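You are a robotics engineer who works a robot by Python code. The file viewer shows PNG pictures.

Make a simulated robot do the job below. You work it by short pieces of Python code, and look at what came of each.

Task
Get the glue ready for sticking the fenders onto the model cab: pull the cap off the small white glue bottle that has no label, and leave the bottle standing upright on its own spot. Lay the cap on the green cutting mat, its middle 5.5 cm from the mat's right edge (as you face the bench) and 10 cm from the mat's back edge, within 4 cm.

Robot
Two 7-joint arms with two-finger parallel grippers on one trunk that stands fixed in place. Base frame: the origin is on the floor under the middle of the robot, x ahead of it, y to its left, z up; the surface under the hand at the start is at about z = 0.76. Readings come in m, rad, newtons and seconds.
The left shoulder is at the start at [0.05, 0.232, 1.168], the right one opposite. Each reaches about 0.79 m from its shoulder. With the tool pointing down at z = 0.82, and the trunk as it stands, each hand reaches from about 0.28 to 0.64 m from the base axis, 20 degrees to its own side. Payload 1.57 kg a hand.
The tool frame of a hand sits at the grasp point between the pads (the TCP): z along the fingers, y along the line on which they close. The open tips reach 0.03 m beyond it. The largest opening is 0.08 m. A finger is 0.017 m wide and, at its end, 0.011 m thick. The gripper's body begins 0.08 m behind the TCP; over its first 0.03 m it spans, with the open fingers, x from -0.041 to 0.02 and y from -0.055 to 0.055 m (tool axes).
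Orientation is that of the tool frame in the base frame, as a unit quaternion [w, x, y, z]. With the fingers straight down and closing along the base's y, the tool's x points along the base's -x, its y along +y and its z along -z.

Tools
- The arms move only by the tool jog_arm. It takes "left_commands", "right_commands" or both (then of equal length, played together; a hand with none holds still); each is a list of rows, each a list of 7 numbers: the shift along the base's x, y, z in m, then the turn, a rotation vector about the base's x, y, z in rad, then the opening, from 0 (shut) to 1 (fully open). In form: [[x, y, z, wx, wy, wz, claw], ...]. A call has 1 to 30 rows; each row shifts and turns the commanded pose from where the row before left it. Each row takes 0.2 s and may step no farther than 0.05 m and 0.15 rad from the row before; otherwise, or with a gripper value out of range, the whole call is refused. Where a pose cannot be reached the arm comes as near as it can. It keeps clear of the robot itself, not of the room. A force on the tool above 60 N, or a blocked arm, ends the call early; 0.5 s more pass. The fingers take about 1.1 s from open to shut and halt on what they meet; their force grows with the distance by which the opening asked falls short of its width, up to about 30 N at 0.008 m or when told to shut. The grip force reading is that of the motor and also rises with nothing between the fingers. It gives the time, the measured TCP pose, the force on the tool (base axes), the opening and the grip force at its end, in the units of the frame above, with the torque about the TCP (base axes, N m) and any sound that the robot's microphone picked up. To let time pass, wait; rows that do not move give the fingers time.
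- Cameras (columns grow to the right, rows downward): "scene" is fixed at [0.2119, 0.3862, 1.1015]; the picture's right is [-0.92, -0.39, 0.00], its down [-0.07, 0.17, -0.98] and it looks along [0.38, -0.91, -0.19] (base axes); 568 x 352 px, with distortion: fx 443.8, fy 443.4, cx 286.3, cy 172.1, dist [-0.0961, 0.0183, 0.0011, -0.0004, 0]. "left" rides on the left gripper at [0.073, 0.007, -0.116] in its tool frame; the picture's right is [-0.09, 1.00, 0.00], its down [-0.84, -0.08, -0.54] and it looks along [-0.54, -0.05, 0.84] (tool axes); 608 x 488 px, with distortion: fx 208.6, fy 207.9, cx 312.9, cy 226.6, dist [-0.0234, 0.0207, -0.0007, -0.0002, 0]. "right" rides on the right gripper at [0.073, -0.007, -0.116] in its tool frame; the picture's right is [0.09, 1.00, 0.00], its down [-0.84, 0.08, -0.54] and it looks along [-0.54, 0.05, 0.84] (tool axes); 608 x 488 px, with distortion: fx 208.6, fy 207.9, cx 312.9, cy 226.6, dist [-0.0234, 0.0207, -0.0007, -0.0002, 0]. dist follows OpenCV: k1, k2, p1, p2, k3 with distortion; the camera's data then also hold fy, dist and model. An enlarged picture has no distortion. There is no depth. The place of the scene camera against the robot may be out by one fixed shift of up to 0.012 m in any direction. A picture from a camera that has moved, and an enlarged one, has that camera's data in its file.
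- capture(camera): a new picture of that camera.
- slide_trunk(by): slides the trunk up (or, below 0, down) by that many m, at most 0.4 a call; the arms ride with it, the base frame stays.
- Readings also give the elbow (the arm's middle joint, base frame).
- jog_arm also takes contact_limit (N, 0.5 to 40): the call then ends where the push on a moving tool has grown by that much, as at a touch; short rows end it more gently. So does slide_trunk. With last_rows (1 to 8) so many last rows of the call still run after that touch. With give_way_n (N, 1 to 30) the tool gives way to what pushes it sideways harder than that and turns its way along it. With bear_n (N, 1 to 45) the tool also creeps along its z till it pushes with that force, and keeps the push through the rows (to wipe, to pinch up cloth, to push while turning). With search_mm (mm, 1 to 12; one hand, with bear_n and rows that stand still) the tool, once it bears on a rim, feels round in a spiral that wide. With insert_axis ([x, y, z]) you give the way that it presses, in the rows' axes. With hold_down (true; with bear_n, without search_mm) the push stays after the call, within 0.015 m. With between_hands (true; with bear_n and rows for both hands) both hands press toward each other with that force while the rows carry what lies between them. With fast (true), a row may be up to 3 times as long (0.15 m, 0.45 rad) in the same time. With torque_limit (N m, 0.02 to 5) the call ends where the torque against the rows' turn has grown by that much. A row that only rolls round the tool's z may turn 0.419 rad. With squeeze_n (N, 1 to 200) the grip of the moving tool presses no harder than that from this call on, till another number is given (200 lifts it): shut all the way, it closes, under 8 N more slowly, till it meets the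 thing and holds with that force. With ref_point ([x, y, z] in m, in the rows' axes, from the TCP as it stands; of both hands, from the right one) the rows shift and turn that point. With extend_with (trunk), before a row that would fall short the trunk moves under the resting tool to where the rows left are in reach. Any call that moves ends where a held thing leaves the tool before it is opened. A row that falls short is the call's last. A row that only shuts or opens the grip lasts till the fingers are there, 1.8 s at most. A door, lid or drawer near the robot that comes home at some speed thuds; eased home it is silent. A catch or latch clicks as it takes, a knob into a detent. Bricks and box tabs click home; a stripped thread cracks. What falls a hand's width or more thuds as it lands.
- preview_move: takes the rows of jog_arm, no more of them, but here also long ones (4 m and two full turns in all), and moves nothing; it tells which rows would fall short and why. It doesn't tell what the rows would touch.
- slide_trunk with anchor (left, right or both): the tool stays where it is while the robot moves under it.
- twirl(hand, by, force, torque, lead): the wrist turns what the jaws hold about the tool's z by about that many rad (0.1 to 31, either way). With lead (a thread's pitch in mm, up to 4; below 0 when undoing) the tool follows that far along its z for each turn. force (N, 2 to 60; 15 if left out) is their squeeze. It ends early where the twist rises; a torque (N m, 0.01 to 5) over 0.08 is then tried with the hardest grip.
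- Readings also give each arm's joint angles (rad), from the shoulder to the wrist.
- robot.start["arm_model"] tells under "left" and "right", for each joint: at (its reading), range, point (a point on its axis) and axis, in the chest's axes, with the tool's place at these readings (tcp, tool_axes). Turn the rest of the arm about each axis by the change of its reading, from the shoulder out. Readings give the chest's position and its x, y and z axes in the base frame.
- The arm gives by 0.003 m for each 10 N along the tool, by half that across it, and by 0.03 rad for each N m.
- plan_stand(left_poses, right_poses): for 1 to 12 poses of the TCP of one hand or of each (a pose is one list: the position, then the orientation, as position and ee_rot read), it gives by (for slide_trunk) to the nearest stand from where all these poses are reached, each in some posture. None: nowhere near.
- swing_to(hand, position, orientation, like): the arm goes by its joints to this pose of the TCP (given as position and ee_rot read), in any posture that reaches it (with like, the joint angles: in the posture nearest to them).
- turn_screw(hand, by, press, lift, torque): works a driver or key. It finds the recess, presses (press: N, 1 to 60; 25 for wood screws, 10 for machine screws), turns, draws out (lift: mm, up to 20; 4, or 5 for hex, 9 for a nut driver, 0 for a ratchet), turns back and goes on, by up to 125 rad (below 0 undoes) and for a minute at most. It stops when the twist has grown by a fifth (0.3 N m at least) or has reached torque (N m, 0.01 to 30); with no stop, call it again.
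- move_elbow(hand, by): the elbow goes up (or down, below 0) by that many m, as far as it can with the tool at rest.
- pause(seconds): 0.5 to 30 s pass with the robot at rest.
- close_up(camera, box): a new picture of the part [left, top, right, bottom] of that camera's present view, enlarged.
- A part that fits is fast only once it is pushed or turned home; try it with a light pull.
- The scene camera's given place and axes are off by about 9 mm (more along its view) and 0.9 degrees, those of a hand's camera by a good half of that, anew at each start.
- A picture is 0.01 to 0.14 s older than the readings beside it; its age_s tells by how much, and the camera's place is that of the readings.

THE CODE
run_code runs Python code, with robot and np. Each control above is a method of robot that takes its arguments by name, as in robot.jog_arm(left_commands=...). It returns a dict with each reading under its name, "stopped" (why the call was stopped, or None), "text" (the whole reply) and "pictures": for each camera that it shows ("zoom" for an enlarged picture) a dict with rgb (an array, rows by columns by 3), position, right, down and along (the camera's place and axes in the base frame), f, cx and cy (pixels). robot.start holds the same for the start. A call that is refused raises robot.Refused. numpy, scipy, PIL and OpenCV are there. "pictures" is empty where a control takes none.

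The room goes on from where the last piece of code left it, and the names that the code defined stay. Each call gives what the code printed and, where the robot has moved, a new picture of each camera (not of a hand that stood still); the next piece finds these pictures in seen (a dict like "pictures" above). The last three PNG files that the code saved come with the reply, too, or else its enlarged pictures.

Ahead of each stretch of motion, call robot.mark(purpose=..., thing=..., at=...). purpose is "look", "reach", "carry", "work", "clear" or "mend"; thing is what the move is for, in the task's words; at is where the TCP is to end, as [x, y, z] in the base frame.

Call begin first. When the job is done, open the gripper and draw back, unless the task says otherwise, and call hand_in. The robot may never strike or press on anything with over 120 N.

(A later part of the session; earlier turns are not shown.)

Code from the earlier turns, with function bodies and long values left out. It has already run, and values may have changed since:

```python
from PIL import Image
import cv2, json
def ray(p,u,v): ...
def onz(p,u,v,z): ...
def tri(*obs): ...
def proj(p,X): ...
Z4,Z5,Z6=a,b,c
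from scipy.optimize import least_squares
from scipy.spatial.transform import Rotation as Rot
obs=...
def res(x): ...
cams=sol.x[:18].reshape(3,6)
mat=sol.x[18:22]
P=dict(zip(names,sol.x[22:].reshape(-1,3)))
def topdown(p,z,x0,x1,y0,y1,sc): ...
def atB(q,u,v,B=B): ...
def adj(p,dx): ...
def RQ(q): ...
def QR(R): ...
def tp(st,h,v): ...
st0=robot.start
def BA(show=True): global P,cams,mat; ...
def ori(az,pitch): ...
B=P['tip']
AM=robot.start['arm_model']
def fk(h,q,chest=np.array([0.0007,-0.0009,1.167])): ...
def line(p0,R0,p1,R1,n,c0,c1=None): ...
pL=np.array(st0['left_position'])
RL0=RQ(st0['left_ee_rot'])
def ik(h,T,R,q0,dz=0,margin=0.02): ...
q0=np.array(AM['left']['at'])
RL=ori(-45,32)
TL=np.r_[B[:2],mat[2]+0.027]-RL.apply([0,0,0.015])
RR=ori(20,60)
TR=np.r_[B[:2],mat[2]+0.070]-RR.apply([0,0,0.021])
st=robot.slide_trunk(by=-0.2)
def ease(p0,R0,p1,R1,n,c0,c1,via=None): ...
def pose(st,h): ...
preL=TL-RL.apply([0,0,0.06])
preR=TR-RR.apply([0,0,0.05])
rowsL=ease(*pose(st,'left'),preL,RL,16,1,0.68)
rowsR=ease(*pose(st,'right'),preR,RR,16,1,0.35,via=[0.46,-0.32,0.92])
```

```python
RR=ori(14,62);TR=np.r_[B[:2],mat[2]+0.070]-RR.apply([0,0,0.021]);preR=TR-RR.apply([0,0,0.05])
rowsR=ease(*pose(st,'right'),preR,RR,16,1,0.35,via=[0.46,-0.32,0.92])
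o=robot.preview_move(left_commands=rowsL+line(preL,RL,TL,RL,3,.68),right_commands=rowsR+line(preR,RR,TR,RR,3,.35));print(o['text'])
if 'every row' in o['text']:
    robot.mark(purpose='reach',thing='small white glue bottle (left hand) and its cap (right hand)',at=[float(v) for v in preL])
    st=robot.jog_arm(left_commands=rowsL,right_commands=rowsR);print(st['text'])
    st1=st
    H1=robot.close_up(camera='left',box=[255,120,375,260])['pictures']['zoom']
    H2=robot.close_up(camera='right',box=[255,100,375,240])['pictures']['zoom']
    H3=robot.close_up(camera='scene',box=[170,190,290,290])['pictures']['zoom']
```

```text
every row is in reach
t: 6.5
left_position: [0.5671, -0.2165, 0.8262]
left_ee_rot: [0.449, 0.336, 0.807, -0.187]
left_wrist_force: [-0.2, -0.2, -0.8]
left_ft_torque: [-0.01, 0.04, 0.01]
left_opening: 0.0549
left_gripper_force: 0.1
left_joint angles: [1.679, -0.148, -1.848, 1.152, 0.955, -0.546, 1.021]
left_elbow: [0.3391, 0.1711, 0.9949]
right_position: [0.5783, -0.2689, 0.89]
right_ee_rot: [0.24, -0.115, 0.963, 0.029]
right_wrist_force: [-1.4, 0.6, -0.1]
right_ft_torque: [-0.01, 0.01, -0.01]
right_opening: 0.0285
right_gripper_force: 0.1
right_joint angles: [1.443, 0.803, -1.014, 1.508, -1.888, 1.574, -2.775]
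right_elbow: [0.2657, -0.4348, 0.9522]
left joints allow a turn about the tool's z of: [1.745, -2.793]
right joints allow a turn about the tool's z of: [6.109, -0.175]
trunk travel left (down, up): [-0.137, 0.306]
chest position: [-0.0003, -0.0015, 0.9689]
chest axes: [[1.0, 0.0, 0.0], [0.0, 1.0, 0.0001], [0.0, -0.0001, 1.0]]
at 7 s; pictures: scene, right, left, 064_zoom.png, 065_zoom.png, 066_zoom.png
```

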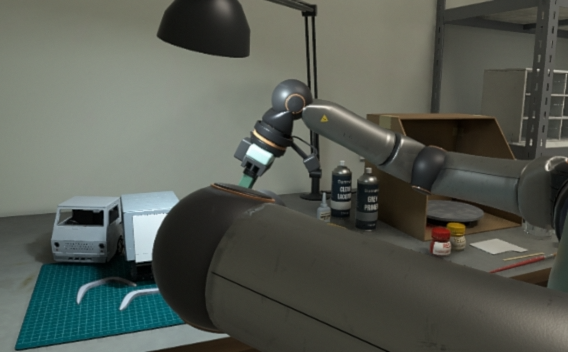

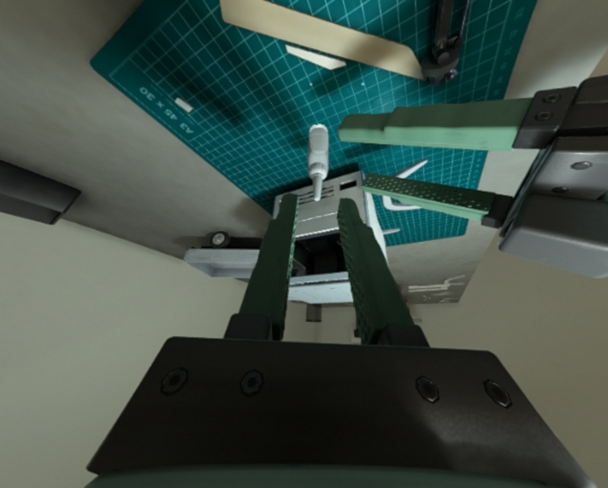

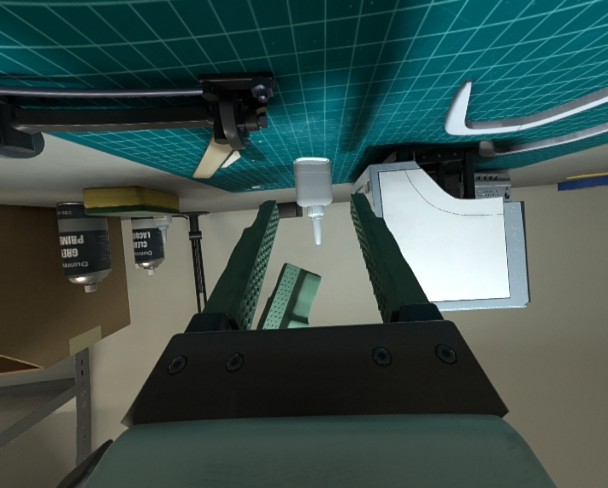

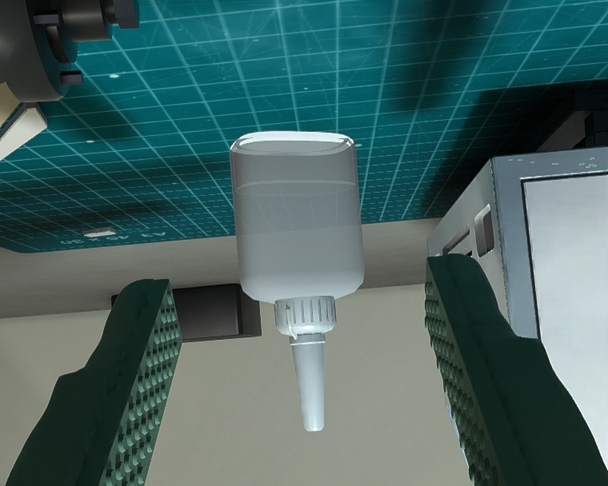

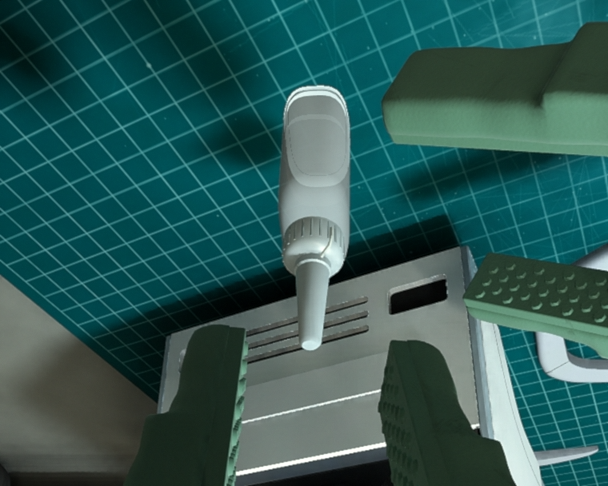

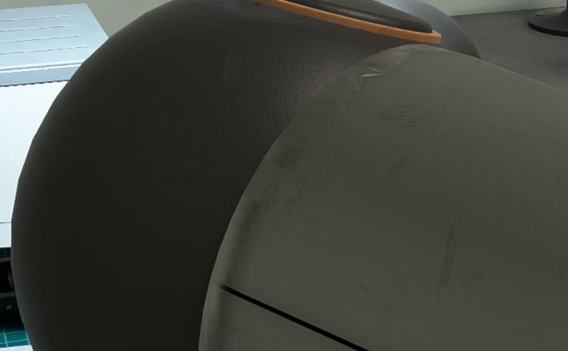

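```python
print('tip',tri((adj(H1,cams[2]),314,430),(adj(H2,cams[1]),309,343)))
print('flange',tri((adj(H1,cams[2]),307.5,340),(adj(H2,cams[1]),313,272)))
print('cab',tri((adj(H1,cams[2]),493,157),(adj(H2,cams[1]),466,245)))
print('dot1',onz(adj(H1,cams[2]),62,141,mat[2]))
for u,v,X in((383,100,[.0085,-.0385,.03]),(392,143,[-.0085,-.0275,.03]),(488,254,[.0085,.0275,.03]),(464,300,[-.0085,.0275,.03])):
    print(proj(adj(H2,cams[1]),tp(st1,'left',X)),u,v)
for u,v,X in((244,328,[.0085,-.01425,.03]),(391,341,[.0085,.01425,.03])):print(proj(adj(H2,cams[1]),tp(st1,'right',X)),u,v)
for u,v,X in((169,279,[.0085,-.0275,.03]),(427,257,[.0085,.0275,.03])):print(proj(adj(H1,cams[2]),tp(st1,'left',X)),u,v)
V1=dict(seen)
obs['tip']+=[(2,H1,314,430),(1,H2,309,343)]
obs['cab_fb']+=[(2,H1,493,157),(1,H2,466,245)]
obs['bit']+=[(2,H1,99,233),(1,V1['right'],184,104)]
obs['BR']+=[(1,V1['right'],89,63)]
obs['dot1']+=[(2,H1,62,141),(1,V1['right'],311,84)]
obs['flange']=[(2,H1,307.5,340),(1,H2,313,272),(0,Z4,282.5,129)]
BA()
q=adj(H1,cams[2])
for n,uv in dict(tip=(314,431),fl=(307,340),colTop=(307,334),colBot=(305,299),bL=(235,220),bR=(361,210),shL=(240,285),shR=(365,278),botL=(230,148),botR=(356,144)).items():print(n,atB(q,*uv,B=P['flange']))
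```

```text
tip (array([ 0.6126, -0.2614,  0.8415]), [0.0002, 0.0002])
flange (array([ 0.6129, -0.2611,  0.8173]), [0.0007, 0.0007])
cab (array([ 0.6228, -0.2067,  0.7803]), [0.0002, 0.0002])
dot1 [ 0.5653 -0.3004  0.7589]
[419.5311  37.4701] 383 100
[398.1748 140.6242] 392 143
[494.1045 247.7318] 488 254
[466.0113 296.592 ] 464 300
[252.3016 323.1061] 244 328
[393.5017 335.019 ] 391 341
[164.0052 282.3285] 169 279
[422.539  260.4954] 427 257
[[ 0.0027  0.009  -0.0042 -0.0005  0.0021 -0.0139]
 [-0.0029 -0.0027  0.0089 -0.0038 -0.0025  0.001 ]
 [ 0.0018 -0.0046  0.0026 -0.0079 -0.0052 -0.0029]] [ 0.6115 -0.4584  0.7624 -0.7857] 50.20231760785794
BR [ 0.6118 -0.4579  0.7622] [0.0009, 0.0009, 0.0008, 0.0007, 0.0009]
FR [ 0.3997 -0.2462  0.7618] [0.0013, 0.001, 0.0003]
FL [0.7174 0.0718 0.762 ] [0.0, 0.0]
BL [ 0.9297 -0.1408  0.7623] [0.0009, 0.0009]
bit [ 0.6199 -0.3919  0.7638] [0.0006, 0.0007, 0.0008, 0.0011, 0.0002]
f1a [ 0.5946 -0.1365  0.7639] [0.0005, 0.0005, 0.0008]
f1b [ 0.6676 -0.0713  0.7642] [0.0004, 0.0004, 0.0002]
f2b [ 0.7409 -0.0576  0.7642] [0.0001, 0.0002, 0.0002]
tip [ 0.6124 -0.2613  0.8416] [0.0004, 0.0006, 0.0006, 0.0003]
cab_fb [ 0.6222 -0.2062  0.7801] [0.0003, 0.0005, 0.0004, 0.0004]
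cab_fm [ 0.625  -0.2047  0.8459] [0.0011, 0.0011]
cab_ft [ 0.6346 -0.1943  0.8971] [0.0006, 0.0006]
cab_bt [ 0.6994 -0.1259  0.8981] [0.0003, 0.0003]
stick [ 0.5386 -0.3552  0.7643] [0.0004, 0.0009, 0.0005]
dot1 [ 0.5627 -0.2865  0.7631] [0.0006, 0.0019, 0.0033, 0.0015]
flange [ 0.6127 -0.2612  0.8172] [0.0004, 0.0007, 0.0009]
tip (0.0002, 0.8418)
fl (0.0002, 0.817)
colTop (0.0001, 0.8153)
colBot (-0.0001, 0.8058)
bL (0.0172, 0.783)
bR (-0.0171, 0.783)
shL (0.0172, 0.8007)
shR (-0.0168, 0.8014)
botL (0.017, 0.7635)
botR (-0.017, 0.7653)
at 7 s; pictures: none, as the robot has not moved
```

```python
B=np.array([0.6125,-0.2613]);B0=B.copy()
TL=np.r_[B,0.7885]-RL.apply([0,0,0.016])
pL,RLm=pose(st,'left')
rows=ease(pL,RLm,TL,RL,7,0.6,0.6)
o=robot.preview_move(left_commands=rows);print(TL,o['text'])
if 'every row' in o['text']:
    robot.mark(purpose='reach',thing='body of the small white glue bottle',at=[float(v) for v in TL])
    st=robot.jog_arm(left_commands=rows,contact_limit=5);print(st['text'])
    if st['stopped'] is None and np.linalg.norm(np.array(st['left_position'])-TL)<0.003:
        st=robot.jog_arm(left_commands=[[0,0,0,0,0,0,0]],squeeze_n=14);print(st['text'])
    H4=robot.close_up(camera='left',box=[245,130,385,310])['pictures']['zoom']
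    H5=robot.close_up(camera='right',box=[255,100,375,240])['pictures']['zoom']
```

```text
[ 0.6029 -0.2517  0.797 ] every row is in reach
t: 9.5
left_position: [0.6033, -0.2521, 0.7963]
left_ee_rot: [0.449, 0.333, 0.808, -0.184]
left_wrist_force: [0.8, 0.5, -0.4]
left_ft_torque: [0.05, 0.0, -0.03]
left_opening: 0.0479
left_gripper_force: 0.0
left_joint angles: [1.559, -0.379, -1.876, 0.681, 1.257, -0.431, 0.639]
left_elbow: [0.3161, 0.1061, 0.9586]
right_position: [0.578, -0.2689, 0.8901]
right_ee_rot: [0.24, -0.115, 0.963, 0.029]
right_wrist_force: [0.4, 0.5, -0.1]
right_ft_torque: [-0.01, 0.02, -0.02]
right_opening: 0.0285
right_gripper_force: 0.0
right_joint angles: [1.447, 0.801, -1.012, 1.506, -1.887, 1.578, -2.775]
right_elbow: [0.2659, -0.4316, 0.9495]
left joints allow a turn about the tool's z of: [3.665, -2.618]
trunk travel left (down, up): [-0.137, 0.306]
chest position: [0.0007, -0.0003, 0.9678]
chest axes: [[1.0, 0.0, 0.0], [0.0, 1.0, 0.0], [0.0, 0.0, 1.0]]
t: 10.8
left_position: [0.6033, -0.2523, 0.7963]
left_ee_rot: [0.449, 0.333, 0.808, -0.184]
left_wrist_force: [-0.4, 0.0, 0.3]
left_mean force: [0.01, 0.02, 0.33]
left_ft_torque: [0.02, -0.02, -0.03]
left_opening: 0.0336
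left_gripper_force: 11.3
left_joint angles: [1.557, -0.379, -1.876, 0.679, 1.257, -0.431, 0.639]
left_elbow: [0.3162, 0.1048, 0.9563]
right_position: [0.578, -0.2689, 0.8901]
right_ee_rot: [0.24, -0.115, 0.963, 0.029]
right_wrist_force: [0.2, 0.2, 0.0]
right_mean force: [-0.03, -0.05, -0.01]
right_ft_torque: [0.01, 0.0, 0.03]
right_opening: 0.0285
right_gripper_force: 0.1
right_joint angles: [1.447, 0.803, -1.012, 1.506, -1.887, 1.578, -2.775]
right_elbow: [0.2659, -0.4316, 0.9495]
left joints allow a turn about the tool's z of: [3.665, -2.618]
trunk travel left (down, up): [-0.137, 0.306]
chest position: [0.0007, -0.0003, 0.9678]
chest axes: [[1.0, 0.0, 0.0], [0.0, 1.0, 0.0], [0.0, 0.0, 1.0]]
at 11 s; pictures: scene, left, 071_zoom.png, 072_zoom.png
```

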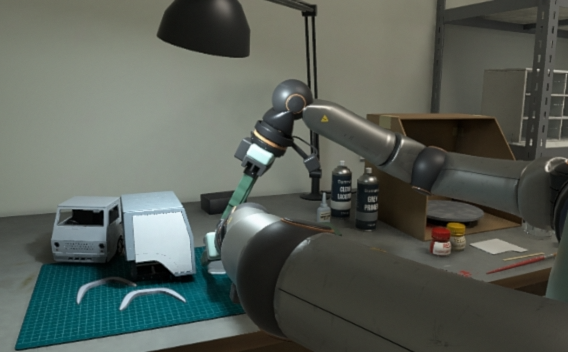

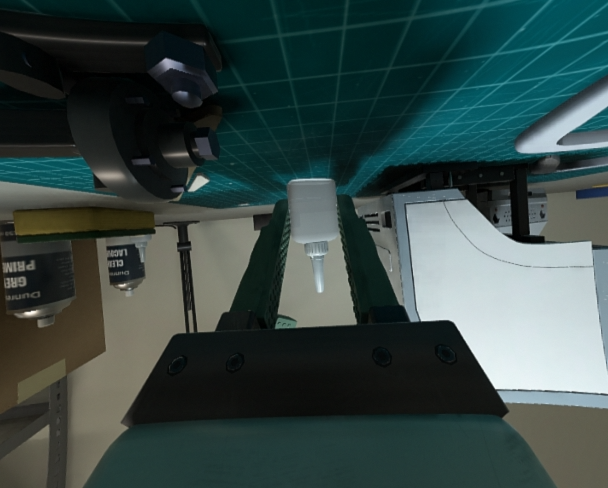

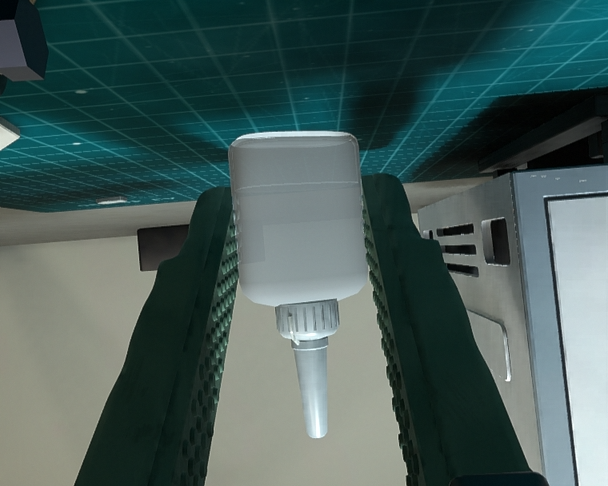

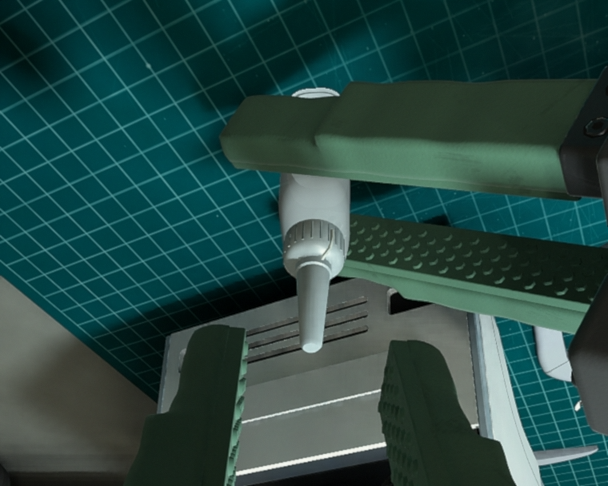

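```python
tip,e=tri((adj(H4,cams[2]),316.5,436),(adj(H5,cams[1]),311,346));print(tip,e)
fl,e=tri((adj(H4,cams[2]),309.5,344),(adj(H5,cams[1]),314,275));print(fl,e)
for u,v,X in((244,328,[.0085,-.01425,.03]),(391,341,[.0085,.01425,.03])):print(proj(adj(H5,cams[1]),tp(st,'right',X)),u,v)
C=(tip+fl)/2;C[2]=0.8315
TR=C-RR.apply([0,0.0005,0.021])
pR,RRm=pose(st,'right')
rows=ease(pR,RRm,TR,RR,6,0.28,0.28)
o=robot.preview_move(right_commands=rows);print(TR,o['text'])
if 'every row' in o['text']:
    robot.mark(purpose='reach',thing='cap of the small white glue bottle',at=[float(v) for v in TR])
    st=robot.jog_arm(right_commands=rows,contact_limit=4);print(st['text'])
    H6=robot.close_up(camera='left',box=[265,215,365,325])['pictures']['zoom']
    H7=robot.close_up(camera='right',box=[265,150,365,260])['pictures']['zoom']
```

```text
[ 0.614  -0.2604  0.8412] [0.0001, 0.0001]
[ 0.6143 -0.2604  0.8168] [0.0002, 0.0002]
[254.7113 324.916 ] 244 328
[392.1489 336.6535] 391 341
[ 0.6047 -0.2633  0.85  ] every row is in reach
t: 13.2
left_position: [0.6033, -0.2523, 0.7963]
left_ee_rot: [0.449, 0.334, 0.808, -0.185]
left_wrist_force: [0.1, -0.3, -0.4]
left_ft_torque: [0.01, 0.01, -0.03]
left_opening: 0.0336
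left_gripper_force: 15.0
left_joint angles: [1.559, -0.379, -1.876, 0.679, 1.257, -0.431, 0.639]
left_elbow: [0.3162, 0.1048, 0.9563]
right_position: [0.6056, -0.2632, 0.849]
right_ee_rot: [0.239, -0.12, 0.963, 0.03]
right_wrist_force: [-0.3, -0.3, -0.3]
right_ft_torque: [-0.01, -0.01, -0.03]
right_opening: 0.0227
right_gripper_force: 0.1
right_joint angles: [1.393, 0.745, -1.051, 1.405, -1.934, 1.477, -2.824]
right_elbow: [0.2767, -0.4192, 0.9397]
right joints allow a turn about the tool's z of: [6.283, -0.175]
trunk travel left (down, up): [-0.137, 0.306]
chest position: [0.0007, -0.0003, 0.9678]
chest axes: [[1.0, 0.0, -0.0001], [0.0, 1.0, -0.0001], [0.0001, 0.0001, 1.0]]
at 13 s; pictures: scene, right, 076_zoom.png, 077_zoom.png
```

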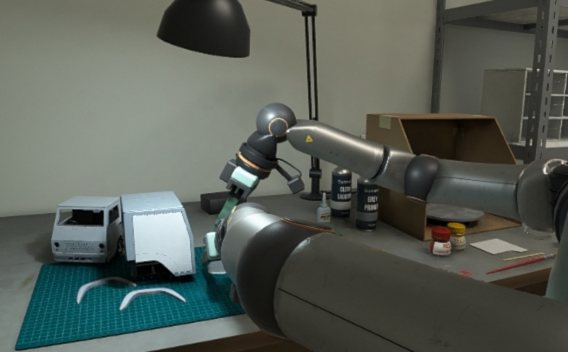

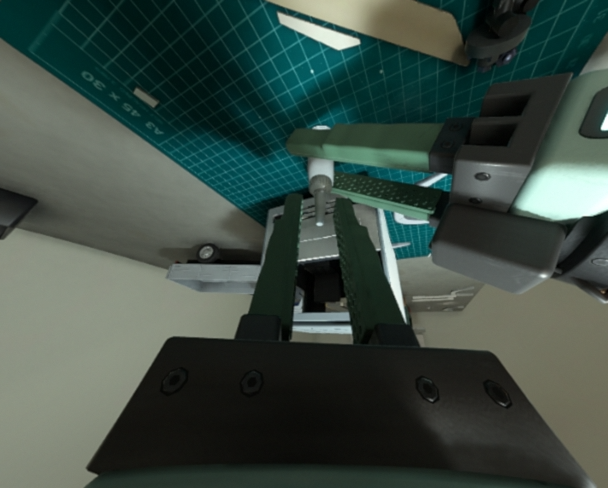

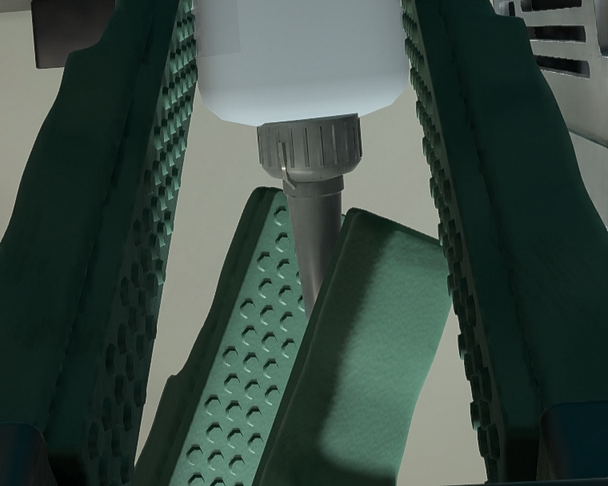

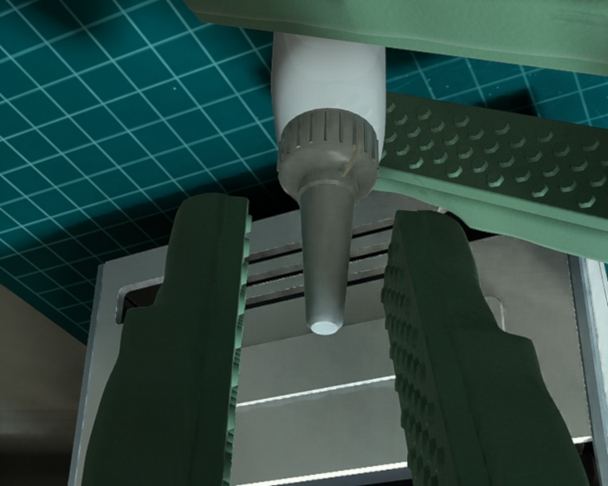

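```python
d=RR.apply([0,0.0007,0])
st=robot.jog_arm(right_commands=[[float(d[0]),float(d[1]),0,0,0,0,0],[0,0,0,0,0,0,0],[0,0,0,0,0,0,0],[0,0,0,0,0,0,0]],squeeze_n=22)
def brief(st):print({k:v for k,v in st.items() if any(w in k for w in('position','force','opening','stopped','sound','heard')) and 'chest' not in k})
print(st['text'])
stg=st
if st['stopped'] is None and 0.003<st['right_opening']<0.011:
    robot.mark(purpose='work',thing='pull the cap off the small white glue bottle',at=[float(v) for v in np.array(st['right_position'])+[0,0,0.04]])
    st=robot.jog_arm(right_commands=[[0,0,dz,0,0,0,0] for dz in(.001,.002,.002,.003,.003,.004,.006,.007,.007,.005)]);print(st['text'])
H8=robot.close_up(camera='left',box=[245,160,385,330])['pictures']['zoom']
H9=robot.close_up(camera='right',box=[255,110,375,250])['pictures']['zoom']
```

```text
t: 14.8
left_position: [0.6032, -0.2523, 0.7963]
left_ee_rot: [0.449, 0.333, 0.808, -0.184]
left_wrist_force: [-0.8, -1.0, 0.3]
left_mean force: [0.1, -0.56, 0.2]
left_ft_torque: [0.01, -0.01, -0.03]
left_opening: 0.0336
left_gripper_force: 14.7
left_joint angles: [1.557, -0.379, -1.874, 0.679, 1.257, -0.431, 0.637]
left_elbow: [0.3144, 0.1035, 0.9595]
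right_position: [0.6045, -0.2624, 0.8502]
right_ee_rot: [0.239, -0.12, 0.963, 0.03]
right_wrist_force: [-1.1, 0.0, 0.5]
right_mean force: [0.05, 0.4, -0.29]
right_ft_torque: [0.0, 0.0, -0.03]
right_opening: 0.0078
right_gripper_force: 21.2
right_joint angles: [1.393, 0.747, -1.051, 1.41, -1.934, 1.477, -2.822]
right_elbow: [0.2767, -0.4192, 0.9397]
right joints allow a turn about the tool's z of: [6.283, -0.175]
trunk travel left (down, up): [-0.137, 0.306]
chest position: [0.0007, -0.0003, 0.9678]
chest axes: [[1.0, 0.0, 0.0], [0.0, 1.0, 0.0], [0.0, 0.0, 1.0]]
t: 17.2
left_position: [0.6032, -0.2523, 0.7963]
left_ee_rot: [0.449, 0.333, 0.808, -0.185]
left_wrist_force: [0.1, 0.6, -0.4]
left_ft_torque: [0.02, 0.01, 0.01]
left_opening: 0.0336
left_gripper_force: 14.5
left_joint angles: [1.557, -0.379, -1.874, 0.679, 1.257, -0.431, 0.639]
left_elbow: [0.3169, 0.1052, 0.9598]
right_position: [0.6046, -0.2623, 0.8906]
right_ee_rot: [0.239, -0.12, 0.963, 0.03]
right_wrist_force: [-0.1, -0.8, -0.3]
right_ft_torque: [-0.01, 0.0, 0.02]
right_opening: 0.0075
right_gripper_force: 20.4
right_joint angles: [1.478, 0.721, -1.035, 1.365, -1.904, 1.553, -2.838]
right_elbow: [0.2824, -0.4144, 0.9589]
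right joints allow a turn about the tool's z of: [6.283, -0.175]
trunk travel left (down, up): [-0.137, 0.306]
chest position: [0.0007, -0.0003, 0.9678]
chest axes: [[1.0, 0.0, 0.0], [0.0, 1.0, 0.0], [0.0, 0.0, 1.0]]
heard: pop
at 17 s; pictures: scene, right, 081_zoom.png, 082_zoom.png
```

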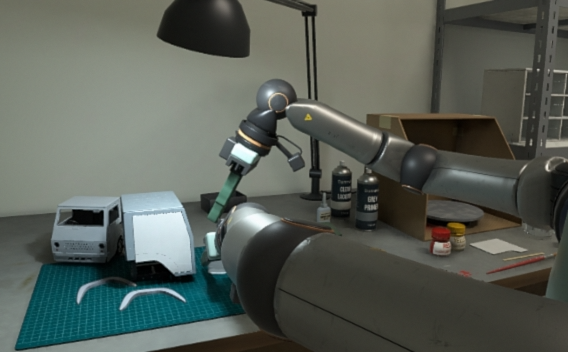

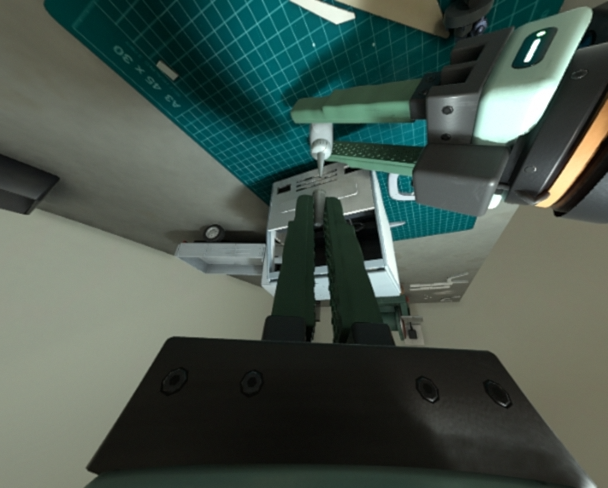

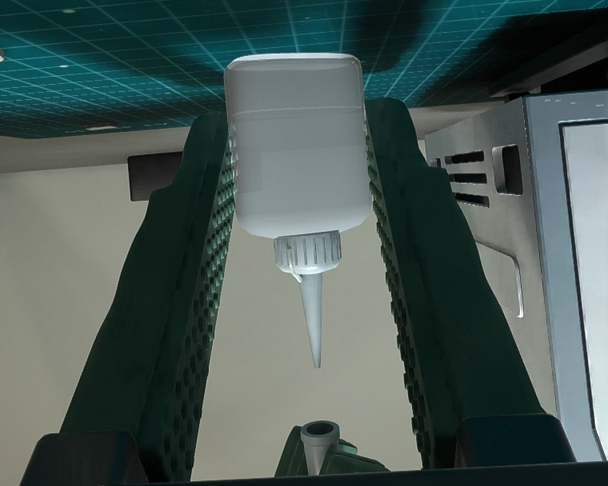

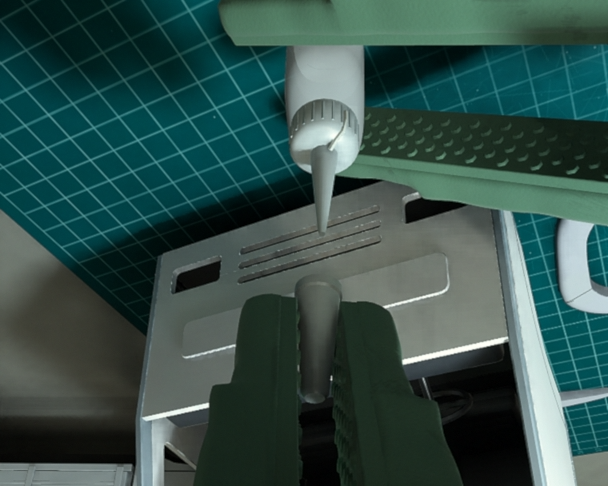

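```python
Bc=np.array([0.6143,-0.2604,0.8])
print('before',[atB(adj(H4,cams[2]),*uv,B=Bc) for uv in((294,131),(307,302),(229,145),(359,140))])
print('after ',[atB(adj(H8,cams[2]),*uv,B=Bc) for uv in((293,53),(307,234),(224,68),(362,62))])
cb,e=tri((adj(H8,cams[2]),320,428),(adj(H9,cams[1]),318.5,288));print('cap bottom',cb,e)
o,d=ray(adj(H9,cams[1]),313.5,394)
for t in np.arange(0.135,0.15,0.002):
    X=o+t*d;print(X,np.linalg.norm(X-cb).round(4))
# cap tip direction in camera before / after
for H,uv in((H7,(323.5,324)),(H9,(313.5,394)),(H7,(327,179)),(H9,(318.5,274))):print((uv[0]-H['cx'])/H['f'],(uv[1]-H['cy'])/H['f'])
f=np.array([np.cos(mat[3]),np.sin(mat[3]),0]);L=np.array([-f[1],f[0],0])
goal=mat[:3]-0.10*f+0.055*L;print(goal)
im=seen['right']['rgb'].copy();cv2.circle(im,tuple(int(v) for v in proj(adj(seen['right'],cams[1]),goal)),6,(255,0,0),1)
Image.fromarray(im).save('goal.png')
```

```text
before [(-0.0, 0.7604), (-0.0, 0.8055), (0.0173, 0.7627), (-0.0169, 0.7641)]
after  [(0.0001, 0.7605), (0.0, 0.8056), (0.0175, 0.7628), (-0.0168, 0.764)]
cap bottom [ 0.6138 -0.26    0.8548] [0.0006, 0.0006]
[ 0.6093 -0.2615  0.8842] 0.0298
[ 0.6109 -0.2609  0.8832] 0.0286
[ 0.6126 -0.2604  0.8822] 0.0274
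[ 0.6142 -0.2598  0.8812] 0.0264
[ 0.6159 -0.2592  0.8802] 0.0255
[ 0.6175 -0.2587  0.8792] 0.0247
[ 0.6191 -0.2581  0.8782] 0.0241
[ 0.6208 -0.2575  0.8772] 0.0236
0.03162486368593239 -0.01592148309705564
0.02363408869734464 -0.015431669678854475
0.03544165757906216 -0.1740458015267176
0.030585291255387184 -0.18226053107187548
[ 0.5798 -0.3488  0.7624]
at 17 s; pictures: goal.png
```

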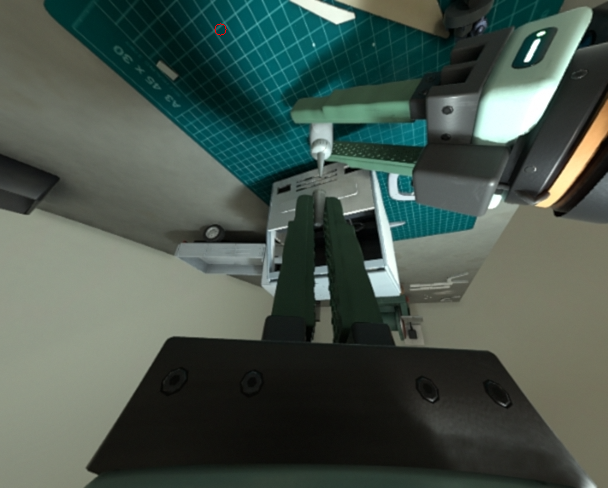

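```python
pR,RRm=pose(st,'right')
off=RRm.inv().apply(cb-pR)
RP=Rot.from_rotvec([0,0,np.radians(-12)])*RRm
TP=goal-RP.apply(off)
above=TP+[0,0,0.008]
rows=ease(pR,RRm,above,RP,10,0,0,via=[above[0],above[1],pR[2]])
o=robot.preview_move(right_commands=rows+[[0,0,-.01,0,0,0,0]]);print(TP,o['text'])
if 'every row' in o['text']:
    robot.mark(purpose='carry',thing='cap, to its place on the green cutting mat',at=[float(v) for v in TP])
    st=robot.jog_arm(right_commands=rows);brief(st)
    if st['stopped'] is None:
        dz=(TP[2]-0.001-st['right_position'][2])
        st=robot.jog_arm(right_commands=[[0,0,float(dz*k),0,0,0,0] for k in(.3,.25,.15,.1,.1,.1)]+[[0]*7]*3,contact_limit=2);brief(st)
H10=robot.close_up(camera='left',box=[180,150,270,230])['pictures']['zoom']
H11=robot.close_up(camera='right',box=[265,150,365,250])['pictures']['zoom']
```

```text
[ 0.5702 -0.3491  0.7982] every row is in reach
{'stopped': None, 'left_position': [0.6033, -0.2522, 0.7963], 'left_wrist_force': [-0.3, 0.3, 0.9], 'left_opening': 0.0336, 'left_gripper_force': 14.0, 'right_position': [0.5697, -0.3494, 0.806], 'right_wrist_force': [0.4, 0.0, -0.5], 'right_opening': 0.0075, 'right_gripper_force': 20.7}
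{'stopped': None, 'left_position': [0.6034, -0.2521, 0.7963], 'left_wrist_force': [-0.4, -0.5, -0.2], 'left_mean force': [-0.01, 0.14, 0.23], 'left_opening': 0.0336, 'left_gripper_force': 14.5, 'right_position': [0.5709, -0.3507, 0.7976], 'right_wrist_force': [-0.3, 0.0, 0.8], 'right_mean force': [-0.17, 0.0, -0.13], 'right_opening': 0.0075, 'right_gripper_force': 20.7}
at 22 s; pictures: scene, right, 087_zoom.png, 088_zoom.png
```

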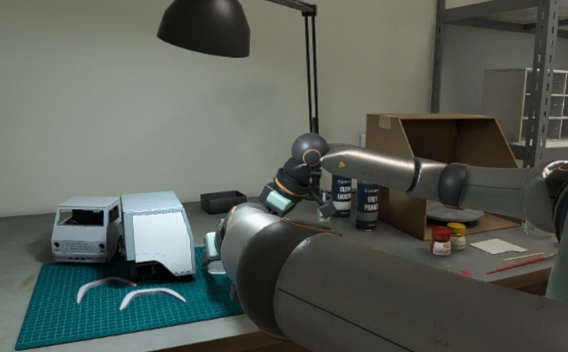

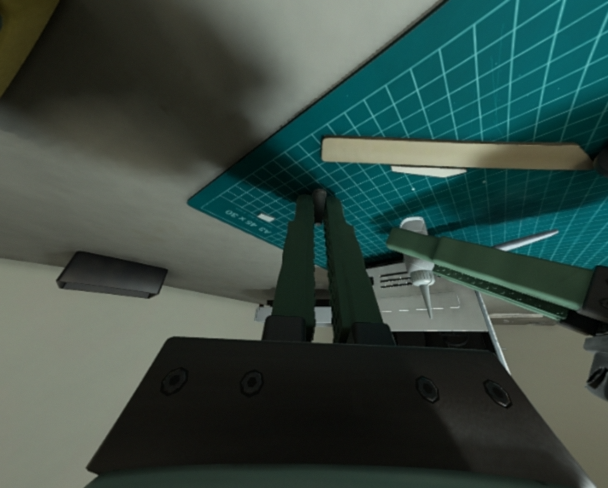

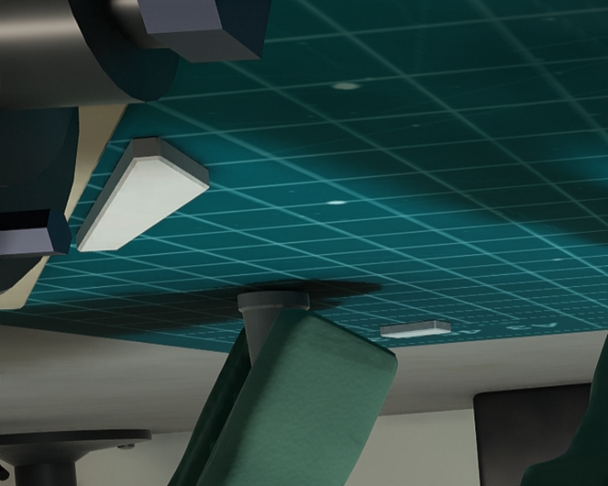

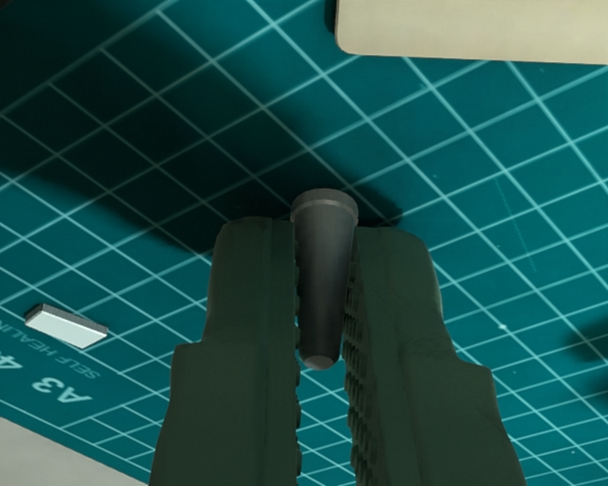

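```python
c_,e=tri((adj(H10,cams[2]),273,296.5),(adj(H11,cams[1]),324.5,207));print('cap',c_,e)
d_,e=tri((adj(H10,cams[2]),558,259),(adj(H11,cams[1]),502,326));print('dot',d_,e)
print('bit top',tri((adj(H10,cams[2]),418,332),(adj(H11,cams[1]),65,330)))
st=robot.jog_arm(right_commands=[[0,0,-0.0004,0,0,0,0]]*5+[[0]*7]*3,contact_limit=1.5);brief(st)
H10=robot.close_up(camera='left',box=[180,150,270,230])['pictures']['zoom']
H11=robot.close_up(camera='right',box=[265,150,365,250])['pictures']['zoom']
```

```text
cap [ 0.58   -0.3492  0.7623] [0.0015, 0.0015]
dot [ 0.6083 -0.3127  0.7615] [0.0011, 0.0011]
bit top (array([ 0.6218, -0.3913,  0.7633]), [0.001, 0.001])
{'stopped': "stopped in row 5 (right hand): the force on the tool changed by as much as was asked; the commanded pose now lies on the row's line, as far along as the tool got", 'left_position': [0.6033, -0.2521, 0.7963], 'left_wrist_force': [-1.2, 0.1, -0.2], 'left_opening': 0.0336, 'left_gripper_force': 14.6, 'right_position': [0.5692, -0.3508, 0.7967], 'right_wrist_force': [1.0, 0.7, 0.1], 'right_opening': 0.0075, 'right_gripper_force': 20.7, 'stopped in row 5 (right hand)': "the force on the tool changed by as much as was asked; the commanded pose now lies on the row's line, as far along as the tool got"}
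at 23 s; pictures: scene, 091_zoom.png, 092_zoom.png
```

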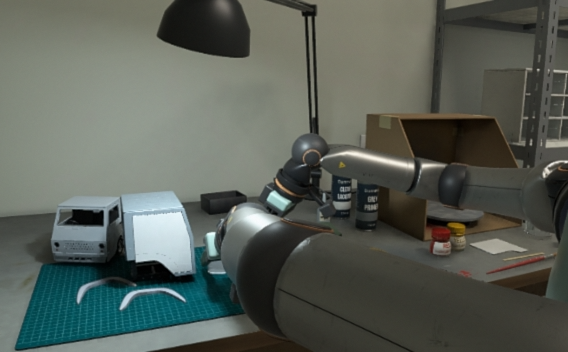

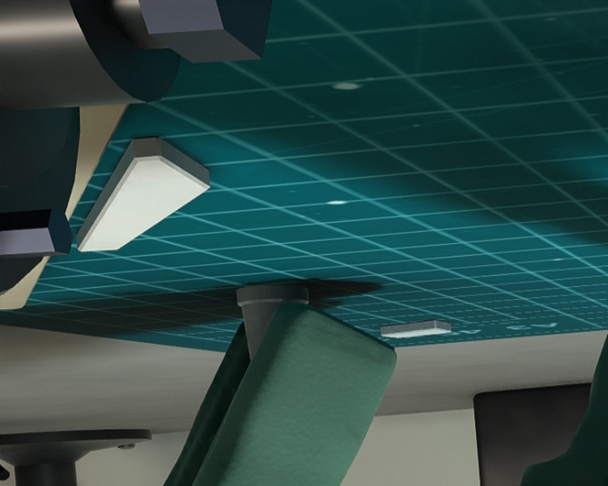

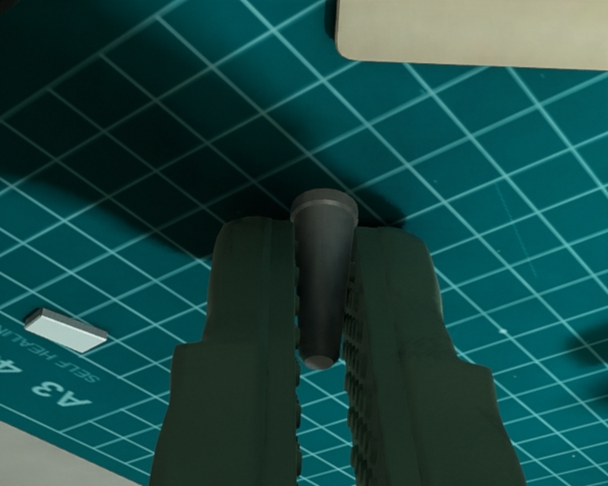

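```python
pR,RRm=pose(st,'right');pL,RLm=pose(st,'left')
endL=pL-RL.apply([0,0,0.13])+[0,0,0.02];endR=pR+np.array([-0.07,0,0.11])
rl=ease(pL,RLm,endL,RLm,12,0.6,0.6);rr=ease(pR,RRm,endR,RRm,12,0.4,0.4,via=pR+[-0.015,0,0.07])
for i,k in zip(range(7,12),(.25,.5,.75,1,1)):rl[i][6]=0.6+0.4*k;rr[i][6]=0.4+0.6*k
ol=[[0]*6+[c] for c in(0.45,0.52,0.6,0.6,0.6)];orr=[[0]*6+[c] for c in(0.16,0.28,0.4,0.4,0.4)]
print(robot.preview_move(left_commands=rl,right_commands=rr)['text'])
robot.mark(purpose='clear',thing='cap and small white glue bottle',at=[float(v) for v in endR])
st=robot.jog_arm(left_commands=ol,right_commands=orr);brief(st)
if st['left_opening']>0.044 and st['right_opening']>0.025:
    st=robot.jog_arm(left_commands=rl,right_commands=rr);print(st['text'])
H12=robot.close_up(camera='left',box=[200,80,400,220])['pictures']['zoom']
H13=robot.close_up(camera='right',box=[200,80,420,250])['pictures']['zoom']
```

```text
every row is in reach
{'stopped': None, 'left_position': [0.6033, -0.2521, 0.7963], 'left_wrist_force': [0.3, 0.0, 0.1], 'left_mean force': [-0.2, 0.14, 0.16], 'left_opening': 0.0474, 'left_gripper_force': 0.0, 'right_position': [0.5692, -0.3507, 0.7966], 'right_wrist_force': [0.6, 0.6, -0.3], 'right_mean force': [-0.17, 0.05, -0.07], 'right_opening': 0.0321, 'right_gripper_force': 0.1}
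t: 27.3
left_position: [0.5248, -0.1735, 0.8843]
left_ee_rot: [0.451, 0.332, 0.807, -0.185]
left_wrist_force: [0.0, 0.0, 0.2]
left_ft_torque: [-0.01, -0.01, -0.01]
left_opening: 0.0798
left_gripper_force: 0.0
left_joint angles: [1.852, 0.047, -1.805, 1.527, 0.935, -0.686, 1.175]
left_elbow: [0.3347, 0.2278, 1.0469]
right_position: [0.5, -0.3494, 0.9053]
right_ee_rot: [0.241, -0.02, 0.97, 0.003]
right_wrist_force: [-0.3, -0.7, -0.2]
right_ft_torque: [-0.04, -0.02, -0.01]
right_opening: 0.0802
right_gripper_force: 0.0
right_joint angles: [1.412, 1.127, -0.941, 1.799, -1.806, 1.651, -2.602]
right_elbow: [0.1913, -0.4918, 0.9592]
left joints allow a turn about the tool's z of: [3.316, -2.793]
right joints allow a turn about the tool's z of: [5.76, -0.349]
trunk travel left (down, up): [-0.136, 0.307]
chest position: [0.0007, -0.0003, 0.9681]
chest axes: [[1.0, 0.0, -0.0001], [0.0, 1.0, 0.0], [0.0001, 0.0, 1.0]]
at 27 s; pictures: scene, right, left, 097_zoom.png, 098_zoom.png
```

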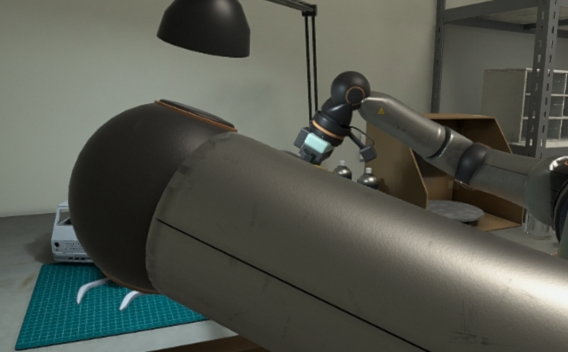

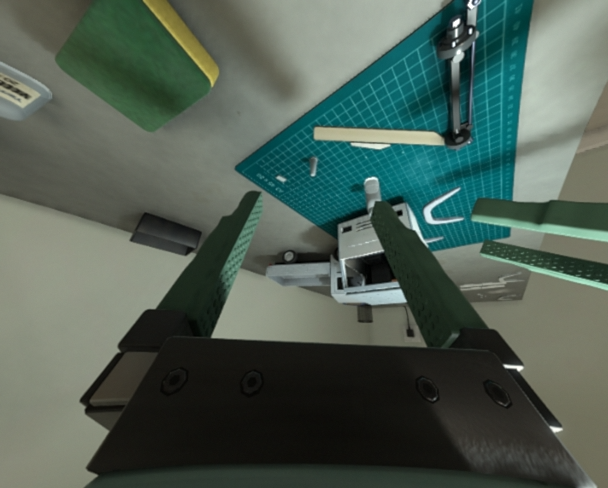

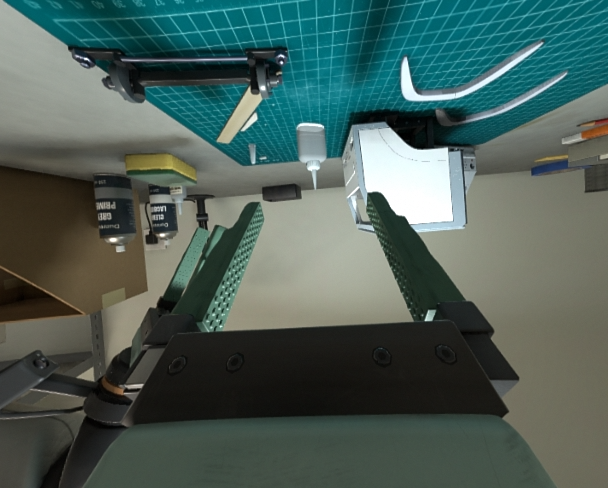

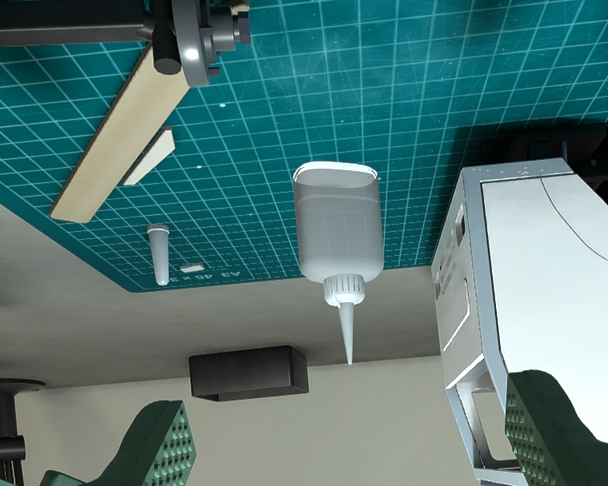

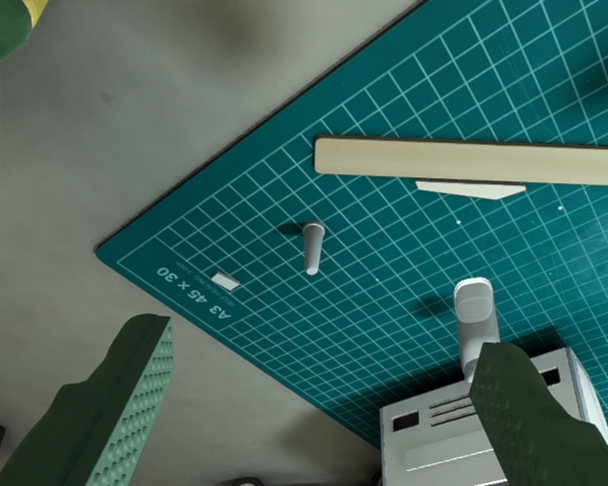

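```python
a,b=adj(H12,cams[2]),adj(H13,cams[1])
c_=tri((a,158,229),(b,314,230))[0];k=tri((a,131,293),(b,94,252))[0]
print('cap',c_,'corner',k,'from right',(c_-k)@L,'from back',-(c_-k)@f)
print('bottle',tri((a,336,175),(b,474,293)),B0)
print('cab',tri((a,462,167),(b,569,347)),P['cab_fb'])
```

```text
cap [ 0.58   -0.35    0.7632] corner [ 0.6134 -0.4572  0.7626] from right 0.05216194069227892 from back 0.09939660093612838
bottle (array([ 0.6125, -0.261 ,  0.7625]), [0.0023, 0.0023]) [ 0.6125 -0.2613]
cab (array([ 0.6229, -0.2061,  0.78  ]), [0.0002, 0.0002]) [ 0.6222 -0.2062  0.7801]
at 27 s; pictures: none, as the robot has not moved
```

Request:
hand_in()

```text
Handed in.
```

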